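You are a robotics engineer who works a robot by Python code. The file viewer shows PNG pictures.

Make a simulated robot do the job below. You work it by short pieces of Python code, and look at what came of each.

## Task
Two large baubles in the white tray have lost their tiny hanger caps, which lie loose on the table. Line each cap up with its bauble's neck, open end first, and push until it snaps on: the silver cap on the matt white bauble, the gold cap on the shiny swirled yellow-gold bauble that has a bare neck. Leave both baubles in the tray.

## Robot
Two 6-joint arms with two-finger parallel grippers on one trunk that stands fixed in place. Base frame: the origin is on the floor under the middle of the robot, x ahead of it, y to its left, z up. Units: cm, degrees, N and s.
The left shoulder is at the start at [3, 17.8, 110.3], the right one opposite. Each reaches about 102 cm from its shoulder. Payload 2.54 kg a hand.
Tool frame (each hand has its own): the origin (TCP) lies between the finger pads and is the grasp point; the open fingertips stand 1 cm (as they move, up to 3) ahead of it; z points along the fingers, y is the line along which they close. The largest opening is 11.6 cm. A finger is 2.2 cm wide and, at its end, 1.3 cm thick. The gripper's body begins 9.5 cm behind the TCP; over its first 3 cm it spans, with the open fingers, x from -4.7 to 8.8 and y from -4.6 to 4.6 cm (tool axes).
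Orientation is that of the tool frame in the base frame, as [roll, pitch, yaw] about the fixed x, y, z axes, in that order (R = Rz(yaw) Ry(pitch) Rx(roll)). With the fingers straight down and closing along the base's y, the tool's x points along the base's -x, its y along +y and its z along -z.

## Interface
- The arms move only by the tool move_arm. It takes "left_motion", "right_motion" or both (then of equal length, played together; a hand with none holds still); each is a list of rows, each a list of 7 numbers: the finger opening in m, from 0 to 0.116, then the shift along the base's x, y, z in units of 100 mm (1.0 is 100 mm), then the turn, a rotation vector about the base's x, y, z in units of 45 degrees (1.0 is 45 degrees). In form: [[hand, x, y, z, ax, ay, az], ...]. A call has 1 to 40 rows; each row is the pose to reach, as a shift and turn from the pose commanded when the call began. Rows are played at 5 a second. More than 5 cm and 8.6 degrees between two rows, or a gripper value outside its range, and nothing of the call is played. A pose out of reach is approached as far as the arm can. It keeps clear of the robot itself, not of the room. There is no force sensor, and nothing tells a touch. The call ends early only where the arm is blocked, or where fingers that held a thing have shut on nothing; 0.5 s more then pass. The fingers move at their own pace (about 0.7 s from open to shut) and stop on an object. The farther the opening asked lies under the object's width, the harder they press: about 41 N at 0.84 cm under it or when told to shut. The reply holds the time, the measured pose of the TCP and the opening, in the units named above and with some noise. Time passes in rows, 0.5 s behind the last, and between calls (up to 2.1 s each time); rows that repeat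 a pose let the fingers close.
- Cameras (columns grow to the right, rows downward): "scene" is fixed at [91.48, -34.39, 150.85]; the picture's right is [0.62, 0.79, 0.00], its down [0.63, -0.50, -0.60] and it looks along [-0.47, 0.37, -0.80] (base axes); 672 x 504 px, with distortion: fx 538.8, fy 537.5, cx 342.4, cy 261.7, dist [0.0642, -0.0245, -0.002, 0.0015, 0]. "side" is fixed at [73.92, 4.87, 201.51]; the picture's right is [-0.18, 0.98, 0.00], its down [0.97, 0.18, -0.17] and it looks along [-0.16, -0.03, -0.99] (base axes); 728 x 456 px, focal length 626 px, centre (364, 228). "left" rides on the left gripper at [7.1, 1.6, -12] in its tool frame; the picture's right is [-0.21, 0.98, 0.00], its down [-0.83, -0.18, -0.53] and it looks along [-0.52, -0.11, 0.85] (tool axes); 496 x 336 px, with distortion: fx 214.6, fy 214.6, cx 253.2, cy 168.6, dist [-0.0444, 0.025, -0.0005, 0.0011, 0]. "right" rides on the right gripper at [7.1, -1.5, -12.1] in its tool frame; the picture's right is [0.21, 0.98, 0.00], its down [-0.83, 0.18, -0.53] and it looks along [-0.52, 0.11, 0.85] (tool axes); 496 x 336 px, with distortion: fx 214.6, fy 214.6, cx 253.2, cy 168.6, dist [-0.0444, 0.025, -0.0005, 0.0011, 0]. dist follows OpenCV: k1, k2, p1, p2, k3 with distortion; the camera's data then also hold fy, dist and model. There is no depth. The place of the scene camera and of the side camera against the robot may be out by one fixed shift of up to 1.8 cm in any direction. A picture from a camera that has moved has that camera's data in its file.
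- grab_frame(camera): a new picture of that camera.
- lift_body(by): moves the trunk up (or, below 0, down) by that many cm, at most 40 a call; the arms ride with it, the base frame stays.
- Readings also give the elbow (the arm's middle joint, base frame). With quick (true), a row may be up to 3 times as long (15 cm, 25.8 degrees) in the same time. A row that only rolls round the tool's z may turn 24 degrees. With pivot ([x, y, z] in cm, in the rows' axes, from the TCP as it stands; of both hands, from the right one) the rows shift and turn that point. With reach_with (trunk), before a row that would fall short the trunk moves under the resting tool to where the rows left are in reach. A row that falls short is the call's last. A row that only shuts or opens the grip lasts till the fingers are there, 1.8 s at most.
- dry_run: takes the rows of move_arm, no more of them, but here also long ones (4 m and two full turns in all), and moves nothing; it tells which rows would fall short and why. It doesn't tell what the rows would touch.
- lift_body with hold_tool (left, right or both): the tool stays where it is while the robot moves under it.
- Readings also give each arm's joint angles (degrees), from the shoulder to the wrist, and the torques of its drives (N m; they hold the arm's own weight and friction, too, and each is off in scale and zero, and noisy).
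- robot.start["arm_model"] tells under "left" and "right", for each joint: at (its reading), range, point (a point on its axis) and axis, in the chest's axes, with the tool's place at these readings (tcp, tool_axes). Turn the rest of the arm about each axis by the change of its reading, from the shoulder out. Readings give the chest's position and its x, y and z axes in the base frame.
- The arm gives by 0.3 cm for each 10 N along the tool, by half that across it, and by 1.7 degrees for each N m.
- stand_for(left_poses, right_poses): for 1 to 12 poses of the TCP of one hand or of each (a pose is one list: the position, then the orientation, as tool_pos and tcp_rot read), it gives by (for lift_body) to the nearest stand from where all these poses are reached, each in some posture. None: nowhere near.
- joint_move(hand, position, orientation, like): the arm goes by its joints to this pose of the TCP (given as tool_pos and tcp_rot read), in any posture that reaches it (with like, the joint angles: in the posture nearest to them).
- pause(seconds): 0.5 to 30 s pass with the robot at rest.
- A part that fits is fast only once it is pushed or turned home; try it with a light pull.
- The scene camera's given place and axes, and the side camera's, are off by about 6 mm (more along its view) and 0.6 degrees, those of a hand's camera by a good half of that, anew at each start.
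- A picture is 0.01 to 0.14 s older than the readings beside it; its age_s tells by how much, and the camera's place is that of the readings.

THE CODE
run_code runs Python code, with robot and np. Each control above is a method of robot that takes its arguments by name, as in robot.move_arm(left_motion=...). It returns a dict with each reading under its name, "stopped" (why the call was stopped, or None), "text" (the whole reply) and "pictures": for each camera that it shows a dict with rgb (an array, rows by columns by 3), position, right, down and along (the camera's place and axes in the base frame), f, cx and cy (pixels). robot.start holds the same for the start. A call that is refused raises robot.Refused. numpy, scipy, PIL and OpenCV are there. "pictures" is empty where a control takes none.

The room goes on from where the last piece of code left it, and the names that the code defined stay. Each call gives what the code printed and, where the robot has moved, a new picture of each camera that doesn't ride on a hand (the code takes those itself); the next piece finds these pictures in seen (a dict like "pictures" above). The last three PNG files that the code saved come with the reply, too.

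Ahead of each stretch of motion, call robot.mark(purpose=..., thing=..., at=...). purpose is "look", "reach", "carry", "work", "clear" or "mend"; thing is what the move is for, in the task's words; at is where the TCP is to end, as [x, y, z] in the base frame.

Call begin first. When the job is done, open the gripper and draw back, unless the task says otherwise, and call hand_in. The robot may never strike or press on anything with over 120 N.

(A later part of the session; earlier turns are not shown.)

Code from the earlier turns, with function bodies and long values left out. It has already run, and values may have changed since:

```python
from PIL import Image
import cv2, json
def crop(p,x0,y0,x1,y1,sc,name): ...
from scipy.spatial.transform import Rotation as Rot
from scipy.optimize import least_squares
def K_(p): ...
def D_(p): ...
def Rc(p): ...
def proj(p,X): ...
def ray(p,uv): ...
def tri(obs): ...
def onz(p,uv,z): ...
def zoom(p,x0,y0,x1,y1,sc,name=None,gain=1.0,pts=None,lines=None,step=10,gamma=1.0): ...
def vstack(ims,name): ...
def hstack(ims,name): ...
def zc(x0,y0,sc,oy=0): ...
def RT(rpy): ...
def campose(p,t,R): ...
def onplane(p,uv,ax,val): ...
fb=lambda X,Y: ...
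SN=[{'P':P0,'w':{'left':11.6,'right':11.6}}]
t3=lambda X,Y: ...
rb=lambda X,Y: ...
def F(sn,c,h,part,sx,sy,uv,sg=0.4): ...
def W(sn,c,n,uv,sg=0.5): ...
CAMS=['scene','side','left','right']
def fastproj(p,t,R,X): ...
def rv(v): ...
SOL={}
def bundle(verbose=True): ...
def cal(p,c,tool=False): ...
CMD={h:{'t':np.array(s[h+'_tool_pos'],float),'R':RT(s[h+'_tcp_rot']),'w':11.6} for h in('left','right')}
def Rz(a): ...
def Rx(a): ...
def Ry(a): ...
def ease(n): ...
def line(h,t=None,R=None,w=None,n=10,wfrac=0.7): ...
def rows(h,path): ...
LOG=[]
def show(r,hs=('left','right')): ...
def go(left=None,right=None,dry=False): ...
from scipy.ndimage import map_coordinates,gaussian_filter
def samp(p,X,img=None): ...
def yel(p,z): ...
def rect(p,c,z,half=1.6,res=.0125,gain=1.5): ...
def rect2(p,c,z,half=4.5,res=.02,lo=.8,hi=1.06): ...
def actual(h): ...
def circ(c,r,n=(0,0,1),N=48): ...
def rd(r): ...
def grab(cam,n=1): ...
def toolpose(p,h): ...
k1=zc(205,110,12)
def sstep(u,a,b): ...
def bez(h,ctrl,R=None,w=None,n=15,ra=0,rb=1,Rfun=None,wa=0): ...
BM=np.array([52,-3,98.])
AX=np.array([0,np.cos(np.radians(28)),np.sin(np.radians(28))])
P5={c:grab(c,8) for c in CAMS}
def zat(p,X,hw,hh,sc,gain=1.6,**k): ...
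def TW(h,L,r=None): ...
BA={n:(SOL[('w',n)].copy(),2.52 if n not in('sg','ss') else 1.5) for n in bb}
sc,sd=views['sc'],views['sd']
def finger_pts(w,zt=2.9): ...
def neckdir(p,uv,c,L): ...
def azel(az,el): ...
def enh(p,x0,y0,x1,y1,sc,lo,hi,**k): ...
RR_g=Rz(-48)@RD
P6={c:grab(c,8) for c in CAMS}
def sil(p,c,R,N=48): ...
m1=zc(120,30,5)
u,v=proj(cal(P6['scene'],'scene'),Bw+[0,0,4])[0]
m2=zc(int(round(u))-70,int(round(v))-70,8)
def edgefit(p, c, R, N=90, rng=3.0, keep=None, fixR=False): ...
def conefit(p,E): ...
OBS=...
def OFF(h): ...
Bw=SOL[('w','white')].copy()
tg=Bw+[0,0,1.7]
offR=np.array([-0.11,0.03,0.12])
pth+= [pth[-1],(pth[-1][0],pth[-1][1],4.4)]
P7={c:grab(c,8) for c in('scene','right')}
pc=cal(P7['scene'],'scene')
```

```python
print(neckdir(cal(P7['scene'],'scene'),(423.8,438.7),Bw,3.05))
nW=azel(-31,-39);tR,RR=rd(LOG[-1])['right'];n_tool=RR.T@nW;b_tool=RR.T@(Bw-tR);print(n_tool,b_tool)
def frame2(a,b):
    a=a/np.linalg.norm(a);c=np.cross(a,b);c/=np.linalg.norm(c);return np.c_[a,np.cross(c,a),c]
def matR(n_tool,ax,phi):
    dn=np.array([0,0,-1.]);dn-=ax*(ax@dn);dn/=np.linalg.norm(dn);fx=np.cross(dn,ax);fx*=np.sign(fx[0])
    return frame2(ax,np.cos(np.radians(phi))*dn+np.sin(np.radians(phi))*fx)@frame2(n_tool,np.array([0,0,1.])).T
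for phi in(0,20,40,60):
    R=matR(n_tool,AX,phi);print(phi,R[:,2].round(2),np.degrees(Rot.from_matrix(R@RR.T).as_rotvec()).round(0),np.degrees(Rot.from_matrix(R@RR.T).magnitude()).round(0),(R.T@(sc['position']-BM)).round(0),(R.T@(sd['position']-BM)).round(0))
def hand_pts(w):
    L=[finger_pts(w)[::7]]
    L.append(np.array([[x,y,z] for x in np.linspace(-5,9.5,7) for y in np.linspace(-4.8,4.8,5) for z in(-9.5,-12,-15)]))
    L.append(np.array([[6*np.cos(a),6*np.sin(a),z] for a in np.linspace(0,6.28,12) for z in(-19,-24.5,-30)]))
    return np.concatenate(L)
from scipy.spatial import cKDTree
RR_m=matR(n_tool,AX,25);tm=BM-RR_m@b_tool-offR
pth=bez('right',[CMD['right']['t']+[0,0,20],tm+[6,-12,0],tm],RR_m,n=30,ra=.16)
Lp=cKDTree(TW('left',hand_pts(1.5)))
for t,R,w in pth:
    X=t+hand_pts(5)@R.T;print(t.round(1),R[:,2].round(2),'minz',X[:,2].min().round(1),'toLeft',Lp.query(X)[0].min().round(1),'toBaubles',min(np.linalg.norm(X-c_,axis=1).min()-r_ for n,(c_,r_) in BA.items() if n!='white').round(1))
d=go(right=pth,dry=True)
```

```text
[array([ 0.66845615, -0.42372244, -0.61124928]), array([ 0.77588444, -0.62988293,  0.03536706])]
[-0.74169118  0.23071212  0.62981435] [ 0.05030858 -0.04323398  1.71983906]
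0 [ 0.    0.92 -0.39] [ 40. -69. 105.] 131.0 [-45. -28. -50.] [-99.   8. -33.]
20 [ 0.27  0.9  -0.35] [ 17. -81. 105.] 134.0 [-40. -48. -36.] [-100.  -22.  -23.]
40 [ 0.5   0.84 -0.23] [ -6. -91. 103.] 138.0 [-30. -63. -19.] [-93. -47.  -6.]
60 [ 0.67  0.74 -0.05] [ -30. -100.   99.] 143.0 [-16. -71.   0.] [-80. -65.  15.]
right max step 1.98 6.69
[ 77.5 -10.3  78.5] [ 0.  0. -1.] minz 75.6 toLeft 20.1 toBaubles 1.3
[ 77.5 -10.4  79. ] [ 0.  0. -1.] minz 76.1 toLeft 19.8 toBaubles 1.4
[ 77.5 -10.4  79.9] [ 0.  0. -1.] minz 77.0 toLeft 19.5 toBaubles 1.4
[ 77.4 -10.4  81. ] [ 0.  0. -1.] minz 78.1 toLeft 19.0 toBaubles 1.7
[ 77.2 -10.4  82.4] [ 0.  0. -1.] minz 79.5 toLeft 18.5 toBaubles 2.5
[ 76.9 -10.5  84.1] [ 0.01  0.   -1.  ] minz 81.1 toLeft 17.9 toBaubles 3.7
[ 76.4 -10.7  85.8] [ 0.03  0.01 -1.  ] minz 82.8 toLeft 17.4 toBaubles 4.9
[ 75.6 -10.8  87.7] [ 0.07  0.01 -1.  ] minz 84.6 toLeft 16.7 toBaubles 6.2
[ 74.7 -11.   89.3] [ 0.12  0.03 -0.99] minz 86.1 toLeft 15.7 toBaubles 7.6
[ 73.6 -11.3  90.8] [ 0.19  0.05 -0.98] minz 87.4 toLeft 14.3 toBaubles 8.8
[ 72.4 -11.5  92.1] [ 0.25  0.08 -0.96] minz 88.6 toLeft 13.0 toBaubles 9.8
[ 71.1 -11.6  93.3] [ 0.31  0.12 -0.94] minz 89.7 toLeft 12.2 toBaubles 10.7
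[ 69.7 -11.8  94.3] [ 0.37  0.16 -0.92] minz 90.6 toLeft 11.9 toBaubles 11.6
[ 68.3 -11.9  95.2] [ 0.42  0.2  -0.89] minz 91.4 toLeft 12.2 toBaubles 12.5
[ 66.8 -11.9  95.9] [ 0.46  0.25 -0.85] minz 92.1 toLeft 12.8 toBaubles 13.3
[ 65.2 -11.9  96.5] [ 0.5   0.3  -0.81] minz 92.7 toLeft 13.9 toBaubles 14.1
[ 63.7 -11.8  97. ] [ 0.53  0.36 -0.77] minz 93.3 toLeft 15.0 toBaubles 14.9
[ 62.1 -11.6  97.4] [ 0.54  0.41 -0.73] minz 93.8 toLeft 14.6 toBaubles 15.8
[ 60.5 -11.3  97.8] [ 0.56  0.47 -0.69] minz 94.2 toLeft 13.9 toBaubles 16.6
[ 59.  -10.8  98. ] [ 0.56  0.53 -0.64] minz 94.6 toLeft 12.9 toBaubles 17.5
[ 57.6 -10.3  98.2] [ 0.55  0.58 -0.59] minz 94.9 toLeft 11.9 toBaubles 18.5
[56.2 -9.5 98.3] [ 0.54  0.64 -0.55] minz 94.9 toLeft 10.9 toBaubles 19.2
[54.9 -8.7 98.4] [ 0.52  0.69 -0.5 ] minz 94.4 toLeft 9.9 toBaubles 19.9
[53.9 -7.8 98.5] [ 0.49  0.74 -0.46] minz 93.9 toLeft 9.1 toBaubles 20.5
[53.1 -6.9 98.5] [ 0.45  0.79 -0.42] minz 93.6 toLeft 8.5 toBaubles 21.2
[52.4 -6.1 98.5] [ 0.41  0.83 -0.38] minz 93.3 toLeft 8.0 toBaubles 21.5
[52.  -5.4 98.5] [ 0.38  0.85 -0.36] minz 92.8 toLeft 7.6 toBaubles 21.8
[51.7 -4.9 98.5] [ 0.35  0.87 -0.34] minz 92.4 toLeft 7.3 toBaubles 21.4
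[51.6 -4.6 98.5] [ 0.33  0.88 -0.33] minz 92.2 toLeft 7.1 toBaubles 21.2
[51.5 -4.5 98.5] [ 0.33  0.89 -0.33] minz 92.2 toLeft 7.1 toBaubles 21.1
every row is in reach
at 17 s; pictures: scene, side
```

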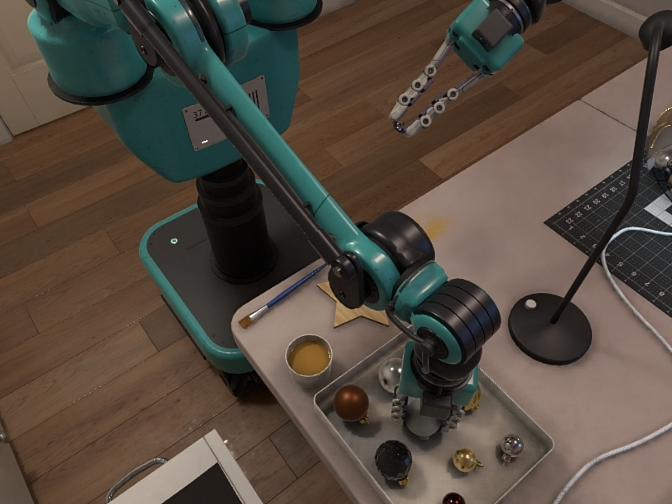

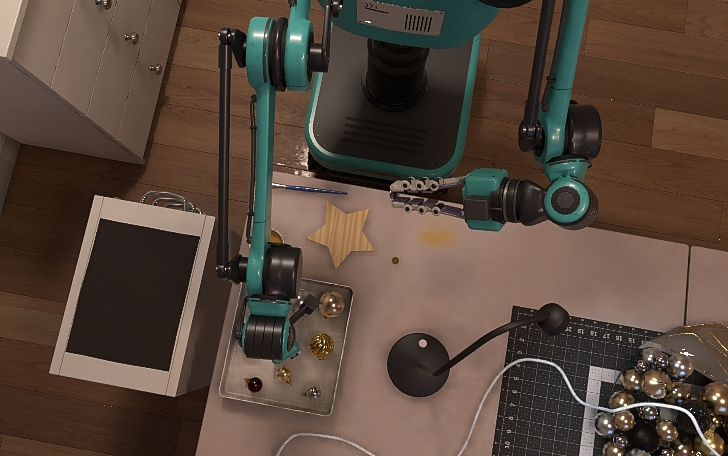

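```python
pth=bez('right',[CMD['right']['t']+[0,0,20],tm+[6,-12,0],tm],RR_m,n=27,ra=.16)
robot.mark(purpose='carry',thing='matt white bauble',at=list(map(float,tm+offR)))
r=go(right=pth)
P8={c:grab(c,10) for c in CAMS}
def look(P,b,n,Rb=2.49,rn=.63,Ln=3.05,name='a.png',ov=True,gl=1.6):
    ims=[]
    for c,hw,hh,s_,g in(('left',60,50,11,gl),('scene',36,32,18,1.5),('side',27,24,24,1.5)):
        p=cal(P[c],c);pt=np.concatenate([proj(p,sil(p,b,Rb,36)),proj(p,circ(b+Ln*n,rn,n,13))]) if ov else None
        ims.append(zat(p,b+1.5*n,hw,hh,s_,g,step=5,pts=pt))
    vstack([ims[0],hstack(ims[1:],None)],name)
b=TW('right',b_tool);n=rd(r)['right'][1]@n_tool;print(b,n)
look(P8,b,n)
pc=cal(P8['right'],'right');zoom(pc,150,70,370,250,4,'b.png',1.6,pts=proj(pc,sil(pc,b,2.49)))
```

```text
right max step 2.18 7.43
t 22.7 stopped None
left [51.88, 7.58, 103.74] [-132.9, 46.6, 146.1] w 1.49 err [-0.12 -0.02  0.11] [-0.11 -0.25 -0.01] 
   q [13.2, 31.9, 0.0, 139.7, 61.5, 101.5, -61.7] tau [0.14, -21.01, 0.81, -9.35, 1.68, 0.23, -0.03]
right [51.46, -4.73, 98.56] [-163.7, 70.2, -93.1] w 4.94 err [-0.05 -0.21  0.08] [ 0.11  0.16 -0.11] 
   q [12.1, 38.1, 0.0, 163.6, 70.9, 82.2, -93.2] tau [2.23, -23.17, -1.75, -4.16, 1.6, -0.22, -0.57]
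[52.06588269 -3.23591559 97.9576177 ] [0.00303399 0.88205226 0.47114182]
at 23 s; pictures: scene, side, b.png
```

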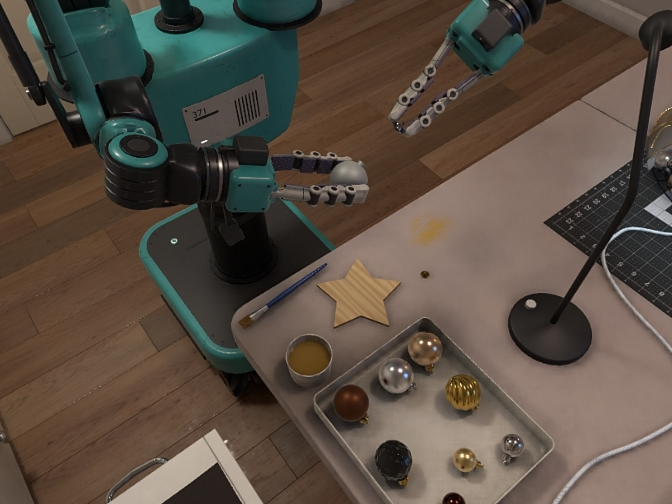

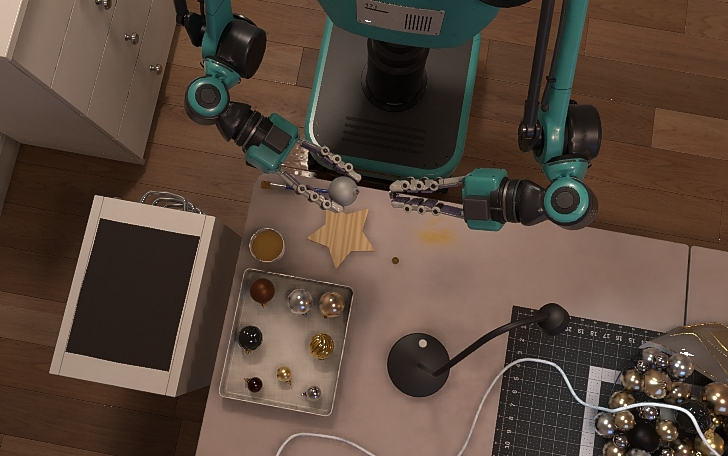

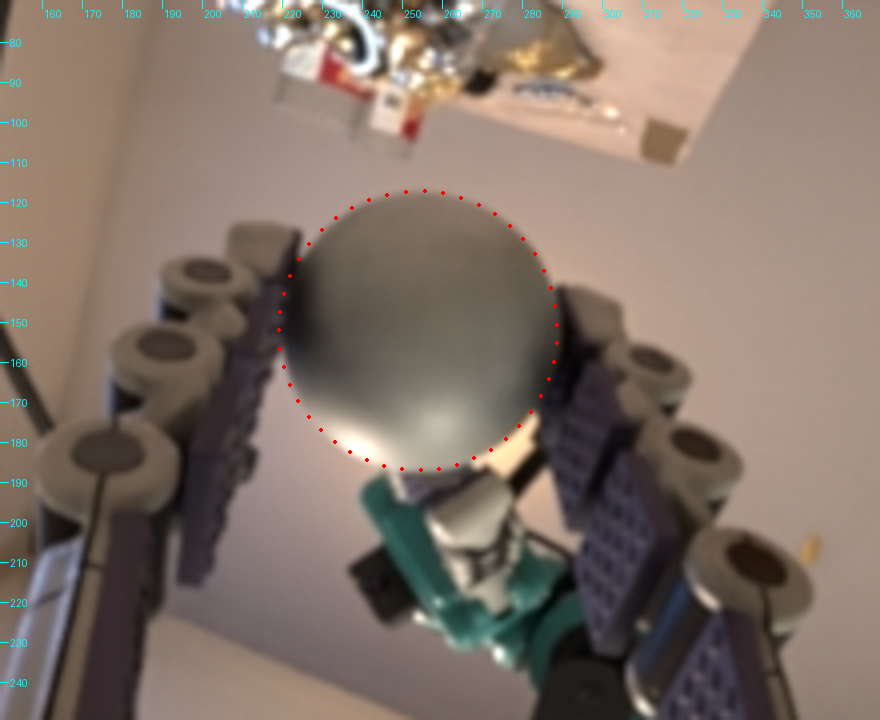

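```python
look(P8,b,n,name='m1.png')
look(P8,b,n,name='m2.png',ov=False)
import os;print(os.path.getsize('m1.png'),Image.open('m1.png').size)
```

```text
1573326 (2592, 2252)
at 23 s; pictures: none, as the robot has not moved
```

View /workdir/runs/start0/a.png

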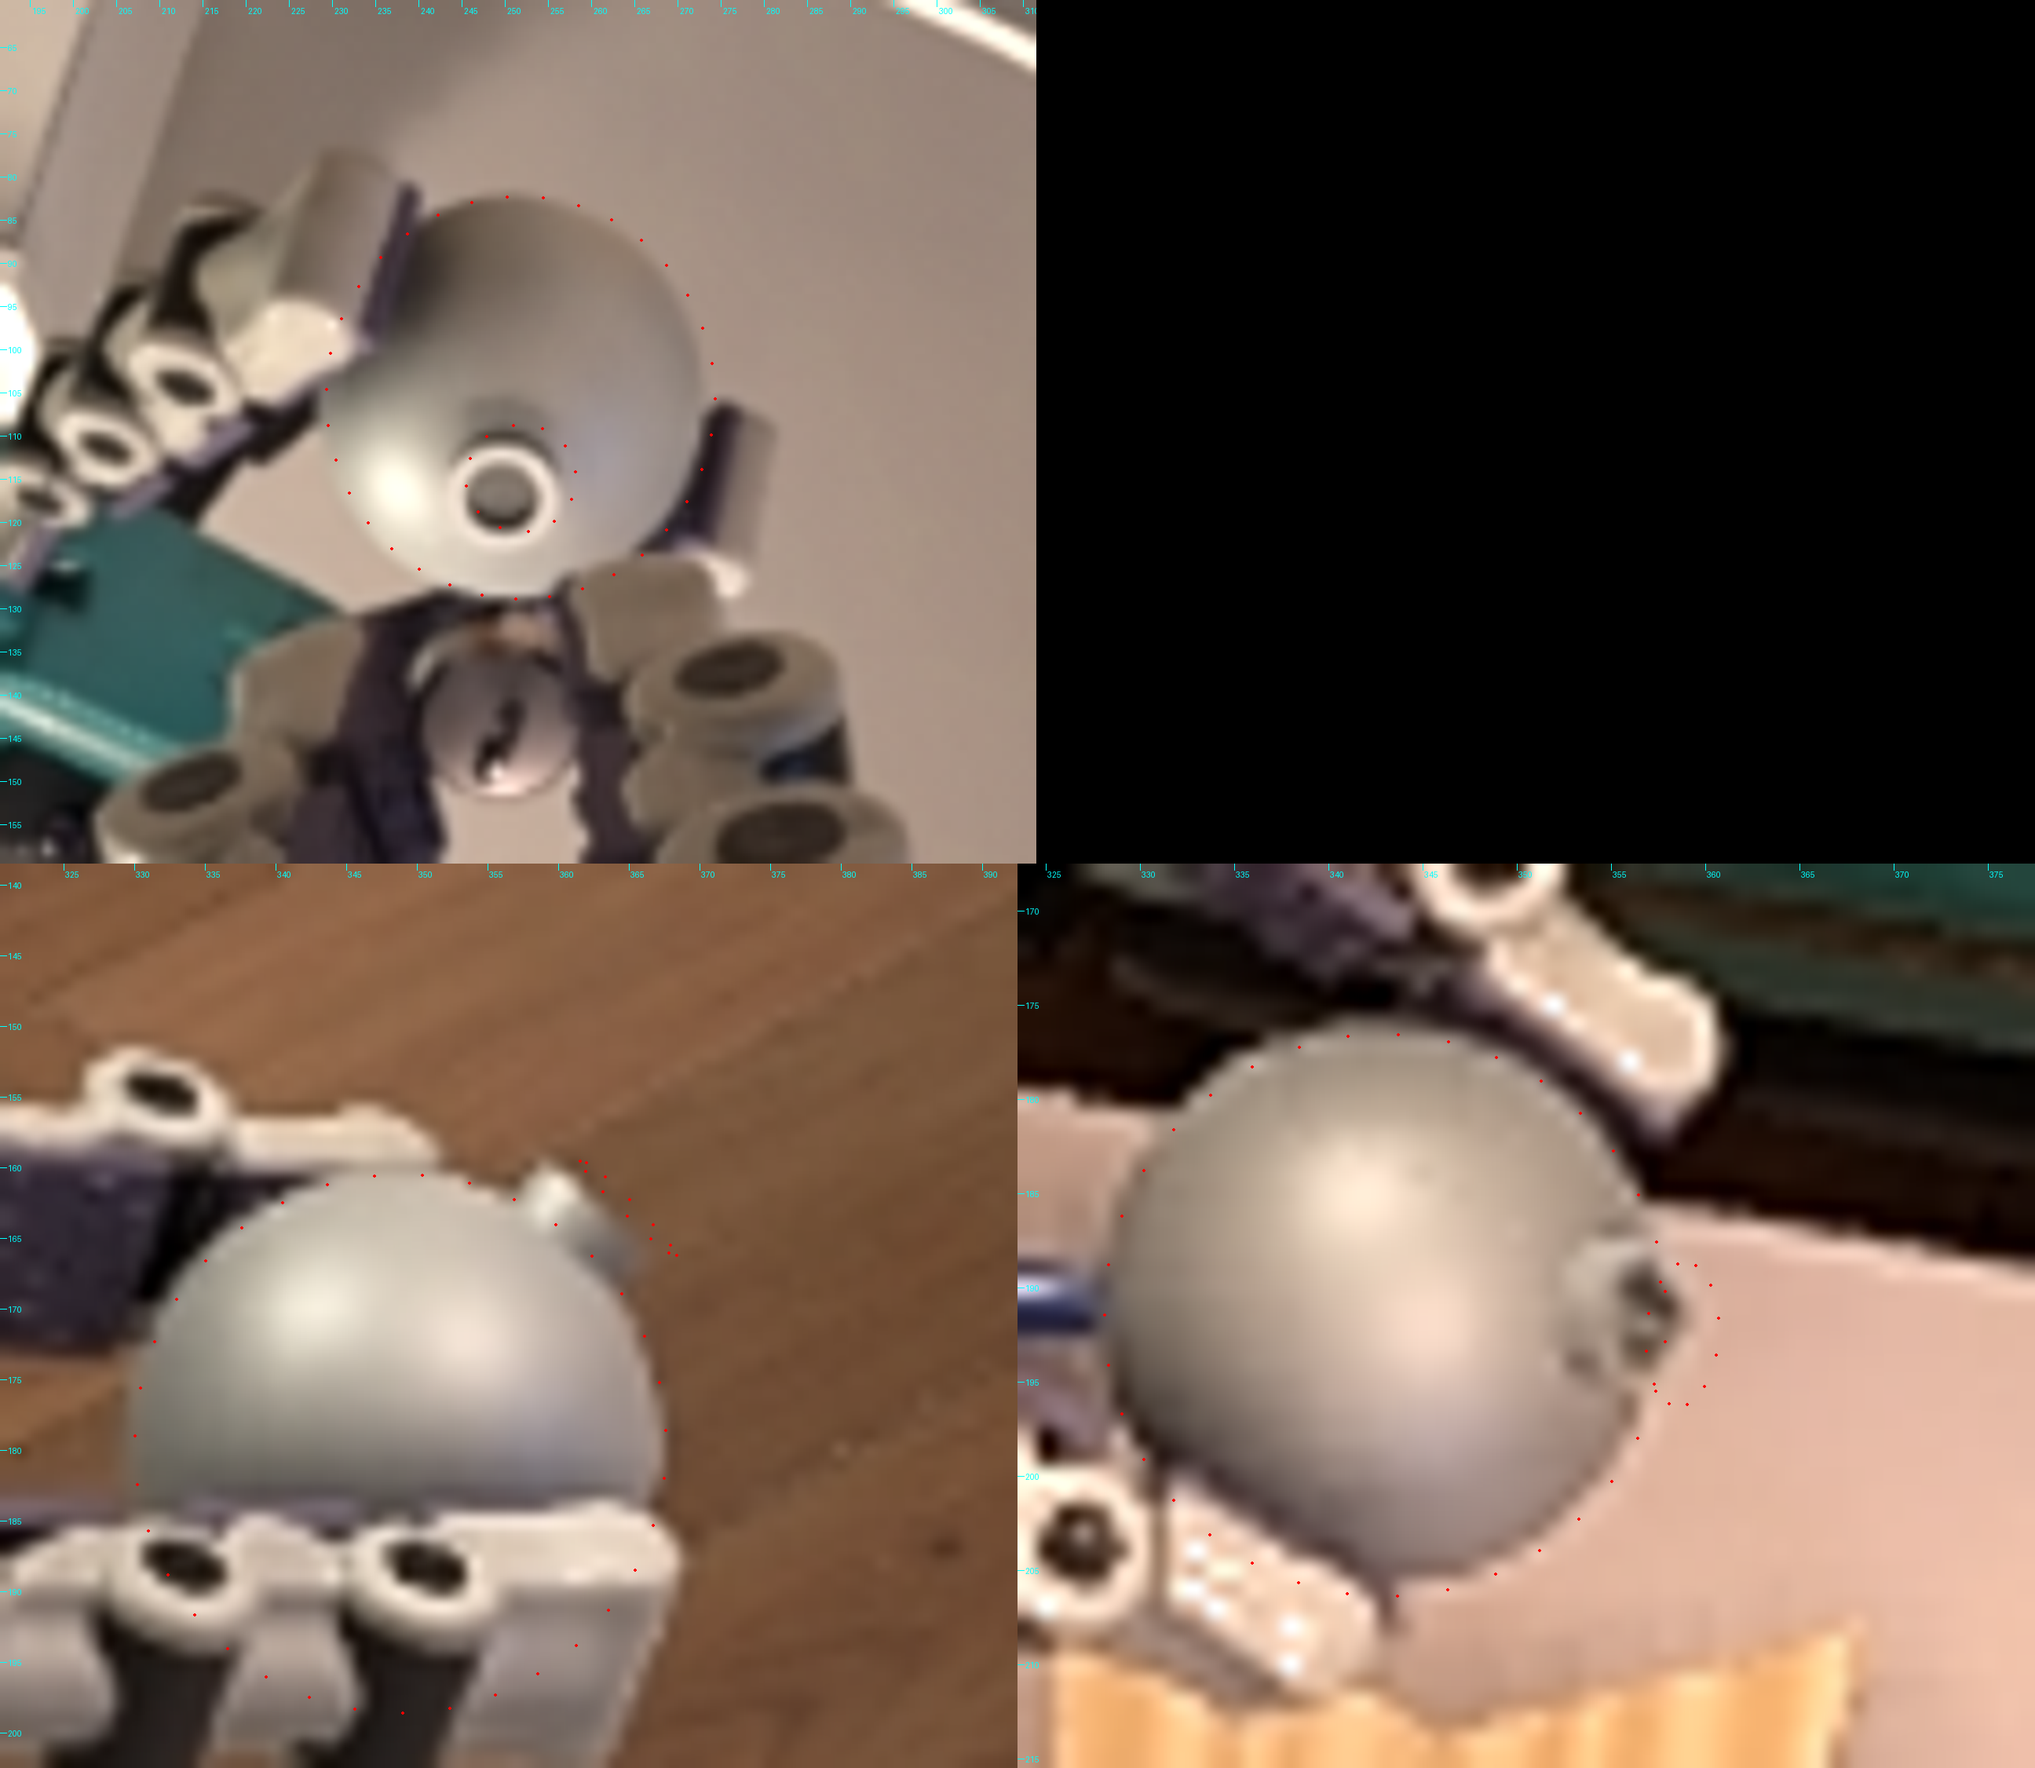

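```python
def darkcent(p,uv,rad):
    g=p['rgbf'].mean(2).astype(np.float32);uv=np.array(uv,float)
    o=np.arange(-rad,rad+.01,.2);X,Y=np.meshgrid(o,o);m=np.hypot(X,Y)<=rad
    for i in range(8):
        a=cv2.remap(g,(uv[0]+X).astype(np.float32),(uv[1]+Y).astype(np.float32),cv2.INTER_CUBIC)
        th=.5*(np.percentile(a[m],90)+np.percentile(a[m],5));w=(a<th)&m
        uv=uv+[X[w].mean(),Y[w].mean()]
    return uv
def hinges(w,zt,sx=-1):
    g=SOL['geo'];return np.array([[sx*g[1],sy*(w/2+g[2]),zt-z] for sy in(-1,1) for z in g[3:]])
SN.append({'P':P8,'w':{'left':1.49,'right':4.94}})
for c,rad in(('scene',4.5),('side',3.3)):
    p=cal(P8[c],c)
    for (sy,part),X in zip([(sy,k) for sy in(-1,1) for k in(3,2,1)],TW('left',hinges(1.49,2.85))):
        uv0=proj(p,X)[0];uv=darkcent(p,uv0,rad);print(c,sy,part,(uv-uv0).round(2));F(4,c,'left',part,-1,sy,uv,.25)
for part,sy,uv in [(3,1,k1(857,329)),(2,1,k1(930,563)),(3,-1,k1(109,486)),('tip',-1,k1(377,254)),('tip',1,k1(610,203))]: F(4,'left','left',part,1,sy,uv)
for c,keep in(('left',lambda q:(q[0]>241 and q[1]<122) or (q[0]<243 and q[1]>106) or(243<q[0]<256)),('scene',lambda q:q[1]<182 and not(356<q[0]<366 and q[1]<170) and not(343<q[0]<353)),('side',lambda q:not(q[0]>355 and 186<q[1]<197) and not(q[0]<343 and q[1]>198)),('right',None)):
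    p=cal(P8[c],c);E=edgefit(p,b,2.49,keep=keep,rng=2.5);uv,al,e=conefit(p,E)
    print(c,uv.round(2),proj(p,b)[0].round(2),'R',(np.sin(al)*np.linalg.norm(b-p['position'])).round(3),len(E),round(e,2));W(4,c,'wm',uv,.25)
W(4,'left','wn',(249.8,116.9),.25);W(4,'scene','wn',(363.2,163.2),.4);W(4,'side','wn',(357.0,191.6),.5)
bundle(False)
for k in('scene','left','right','geo',('zt',1.5),('w','wm'),('w','wn'),('T',4,'left')): print(k,SOL[k].round(3))
b=SOL[('w','wm')];n=SOL[('w','wn')]-b;Ln=np.linalg.norm(n);n/=Ln;print(n,Ln)
def look(P,b,n,Rb=2.49,rn=.66,Ln=2.85,name='a.png',ov=True,gl=1.6,cap=None,cams=None):
    ims=[]
    for c,hw,hh,s_,g in(('left',48,44,12,gl),('scene',26,22,13,1.5),('side',20,17,17,1.5)):
        p=cams[c] if cams else cal(P[c],c);pt=np.concatenate([proj(p,sil(p,b,Rb,36)),proj(p,circ(b+Ln*n,rn,n,13))]) if ov else None
        ims.append(zat(p,b+(1.5 if c=='left' else 2.5)*n,hw,hh,s_,g,step=5,pts=pt,lines=[proj(p,q) for q in cap] if cap and ov else None))
    vstack([ims[0],hstack(ims[1:],None)],name)
look(P8,b,n,Ln=Ln)
def tcam(P,c,w=1.49,zt=None,h='left'):
    # fixed camera expressed in the tool frame, re-centred on the finger hinges
    if c==h: return cal(P[c],c,True)
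    p=cal(P[c],c);t,R=P[c]['rd'][h];q=campose(p,R.T@(p['position']-t),R.T@Rc(p))
    U=proj(q,hinges(w,zt or SOL[('zt',1.5)][0]));d=np.array([darkcent(q,u,4.5 if c=='scene' else 3.3)-u for u in U]);m=np.median(d,0)
    q['cx']+=m[0];q['cy']+=m[1];q['shiftpx']=m;return q
def capov(c0,z0=2.62,z1=3.2,r=.75): return [circ([c0[0],c0[1],z],r,N=24) for z in(z0,z1)]
ims=[]
for c,hw,s_ in(('left',16,20),('scene',11,29),('side',9,35)):
    p=tcam(P5 if c=='left' else P8,c);ims.append(zat(p,[0,0,2.8],hw,hw,s_,1.7,step=5,pts=np.concatenate([proj(p,q) for q in capov([0,0])])))
hstack(ims,'b.png')
```

```text
scene -1 3 [1.83 0.06]
scene -1 2 [1.12 0.11]
scene -1 1 [ 0.81 -0.08]
scene 1 3 [ 0.46 -1.11]
scene 1 2 [ 0.52 -0.5 ]
scene 1 1 [0.71 0.05]
side -1 3 [0.64 1.06]
side -1 2 [0.25 0.73]
side -1 1 [0.17 0.31]
side 1 3 [ 0.46 -0.31]
side 1 2 [0.13 0.11]
side 1 1 [0.18 0.42]
left [250.65 106.15] [251.77 106.17] R 2.477 65 0.09
scene [348.2  179.84] [348.83 179.67] R 2.526 32 0.13
side [342.69 190.94] [343.03 191.5 ] R 2.5 62 0.07
right [254.79 152.96] [254.01 152.54] R 2.495 90 0.17
rms 0.8281124245961277
  out (0, 'scene', ('f', 'left', 3, -1, -1)) [-0.3  1. ]
  out (0, 'left', ('f', 'left', 3, 1, 1)) [ 1.  -0.4]
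  out (0, 'left', ('f', 'left', 1, 1, 1)) [-1.4  0.4]
  out (0, 'right', ('f', 'right', 3, 1, -1)) [-1.  -0.5]
  out (1, 'left', ('f', 'left', 1, 1, -1)) [1.  0.2]
  out (1, 'left', ('f', 'left', 3, 1, 1)) [ 1.2 -0.3]
  out (1, 'left', ('f', 'left', 1, 1, 1)) [-1.1  0.1]
  out (3, 'right', ('f', 'right', 3, 1, -1)) [-0.9 -0.3]
  out (3, 'right', ('f', 'right', 1, 1, 1)) [-1.2  0.3]
  out (3, 'scene', ('f', 'right', 1, -1, -1)) [1.1 0. ]
  out (4, 'scene', ('f', 'left', 3, -1, -1)) [-0.6 -0. ]
  out (4, 'scene', ('f', 'left', 1, -1, 1)) [-0.2 -0.6]
  out (4, 'left', ('f', 'left', 3, 1, 1)) [ 1.1 -0.2]
scene [-0.217  0.344  0.089 -0.264 -0.106 -0.056]
left [-0.602  0.062  0.317  0.427  0.05   0.395]
right [ 0.102  0.073 -0.256  0.174  0.145 -0.034]
geo [1.075 1.162 1.296 2.635 5.072 7.489]
('zt', 1.5) [2.737]
('w', 'wm') [51.973 -3.272 98.004]
('w', 'wn') [52.005 -0.82  99.609]
('T', 4, 'left') [ 0.012  0.011  0.004 -0.01   0.014  0.002]
[0.01112922 0.83660117 0.54769939] 2.930818587304393
at 23 s; pictures: a.png, b.png
```

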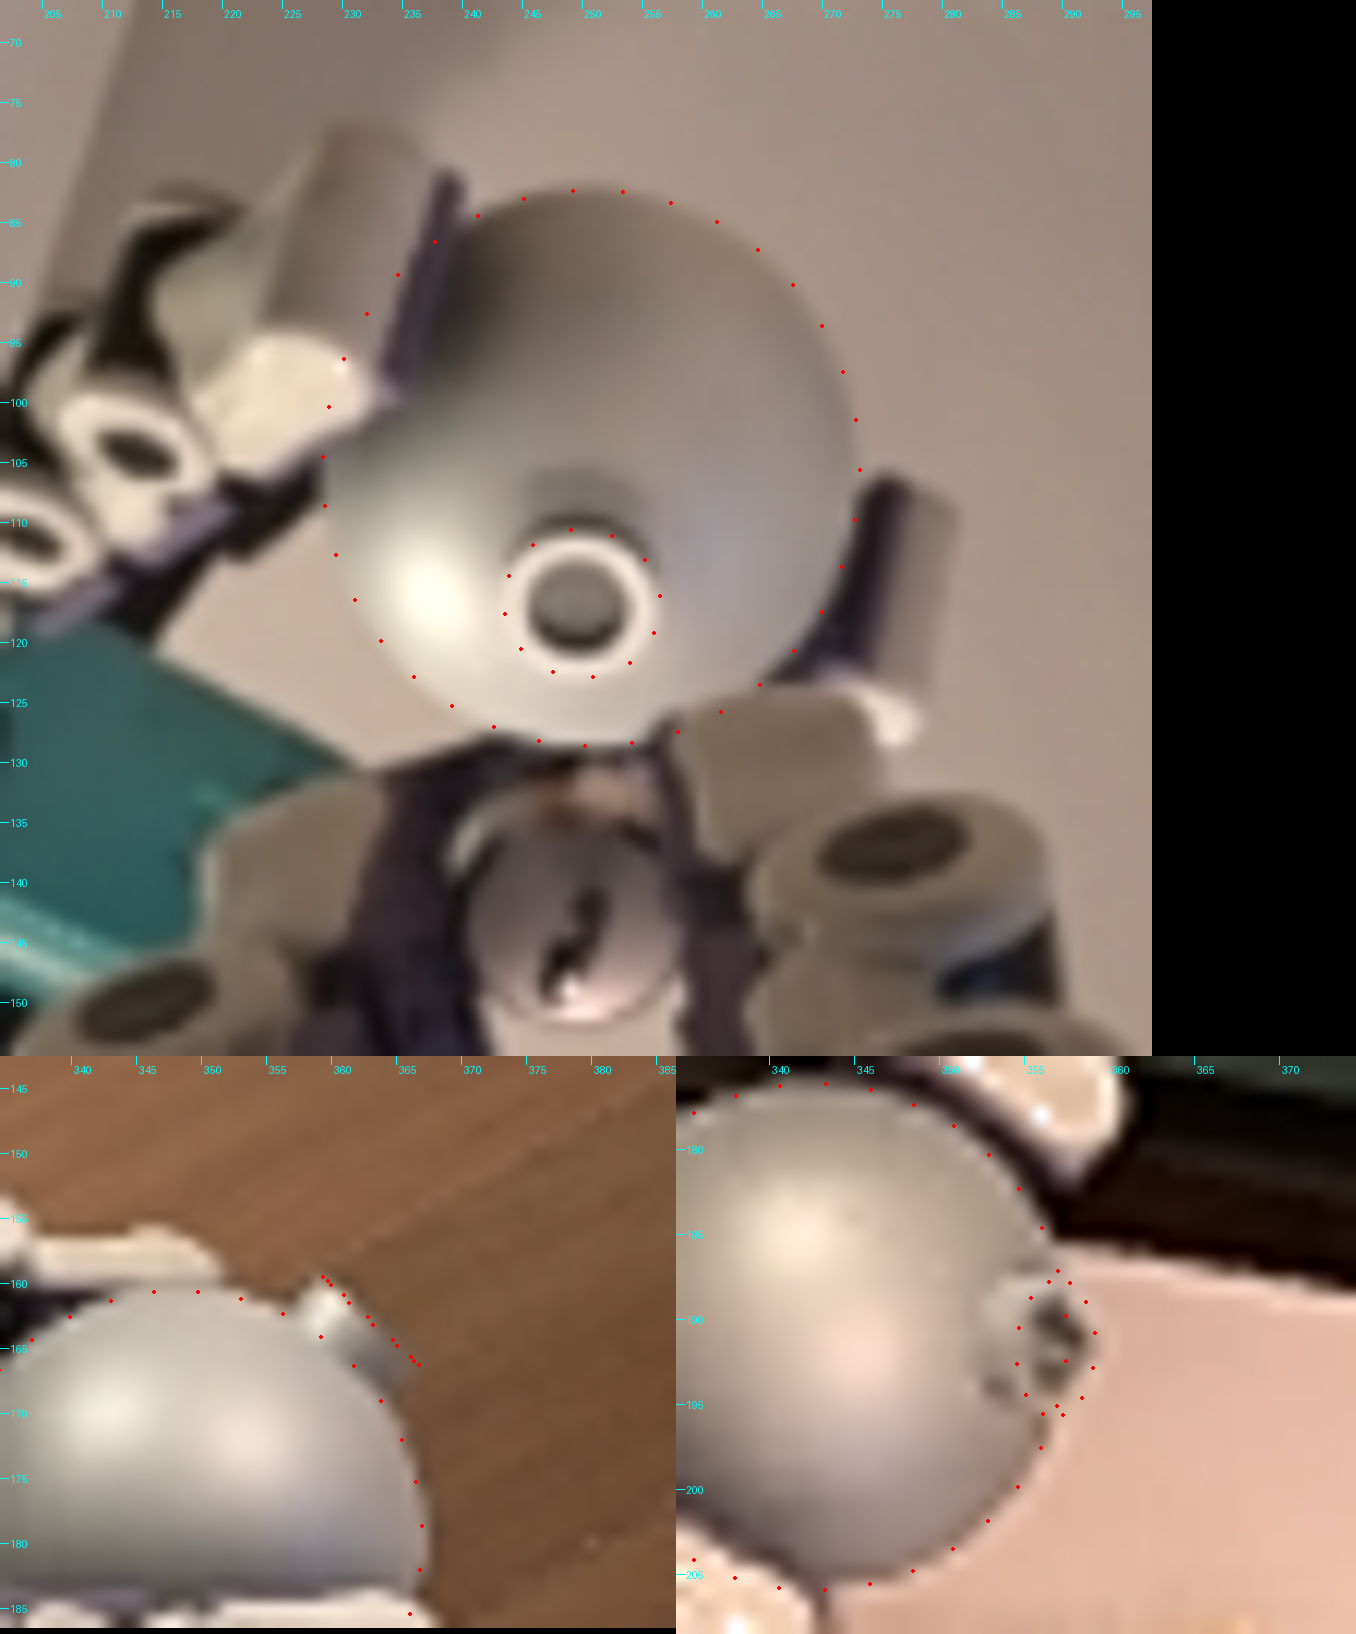

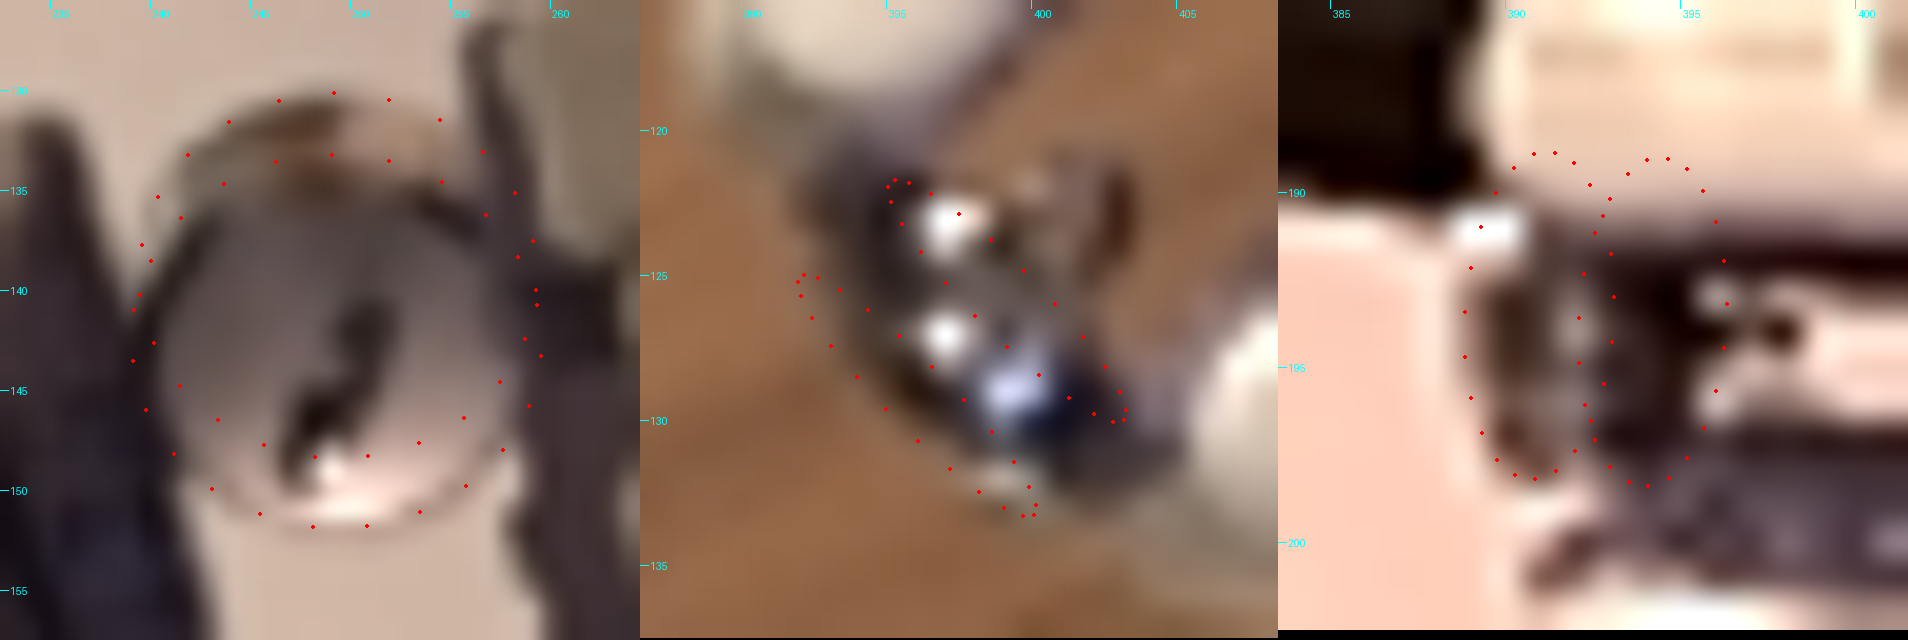

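```python
CAP=np.array([-0.03,-0.01,3.15])
def align(a,b_):
    v=np.cross(a,b_);s_=np.linalg.norm(v);return np.eye(3) if s_<1e-9 else Rot.from_rotvec(v/s_*np.arctan2(s_,a@b_)).as_matrix()
def aim(ntop,n,gap):
    t,R=rd(LOG[-1])['left'];dR=align(R[:,2],-n);R2=dR@R;t2=ntop+gap*n-R2@CAP
    return CMD['left']['t']+t2-t,dR@CMD['left']['R'],t2
t_,R_,t2=aim(SOL[('w','wn')],n,1.0)
robot.mark(purpose='carry',thing='silver cap',at=list(map(float,t2)))
r=go(left=line('left',t_,R_,None,7))
P9={c:grab(c,10) for c in CAMS}
def intool(P,X): t,R=P['left']['rd']['left'];return (X-t)@R
cams={c:tcam(P9,c) for c in('left','scene','side')};print([cams[c]['shiftpx'] for c in('scene','side')])
bt=intool(P9,b);nt=intool(P9,SOL[('w','wn')]);print(bt,nt)
look(P9,bt,(nt-bt)/Ln,Ln=Ln,cams=cams)
look(P9,bt,(nt-bt)/Ln,Ln=Ln,cams=cams,name='b.png',ov=False)
```

```text
t 24.6 stopped None
left [52.12, 2.69, 101.94] [-138.5, 43.3, 141.6] w 1.49 err [-0.04  0.01  0.19] [-0.3  -0.29  0.09] 
   q [6.3, 31.1, 0.0, 140.0, 56.7, 95.7, -58.7] tau [-0.58, -21.23, 0.68, -10.13, 1.55, 0.07, -0.09]
right [51.41, -4.65, 98.78] [-163.7, 70.2, -93.1] w 4.94 err [-0.1  -0.13  0.3 ] [ 0.11  0.16 -0.11] 
   q [12.1, 38.0, 0.0, 163.6, 70.9, 82.2, -93.2] tau [2.47, -21.94, -1.51, -4.03, 1.57, -0.29, -0.51]
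[array([-0.32283906, -0.1531245 ]), array([-0.21777757, -0.25623979])]
[ 0.08813454 -0.03931036  7.14509817] [ 0.07705434 -0.03955907  4.21430054]
at 25 s; pictures: scene, side, a.png, b.png
```

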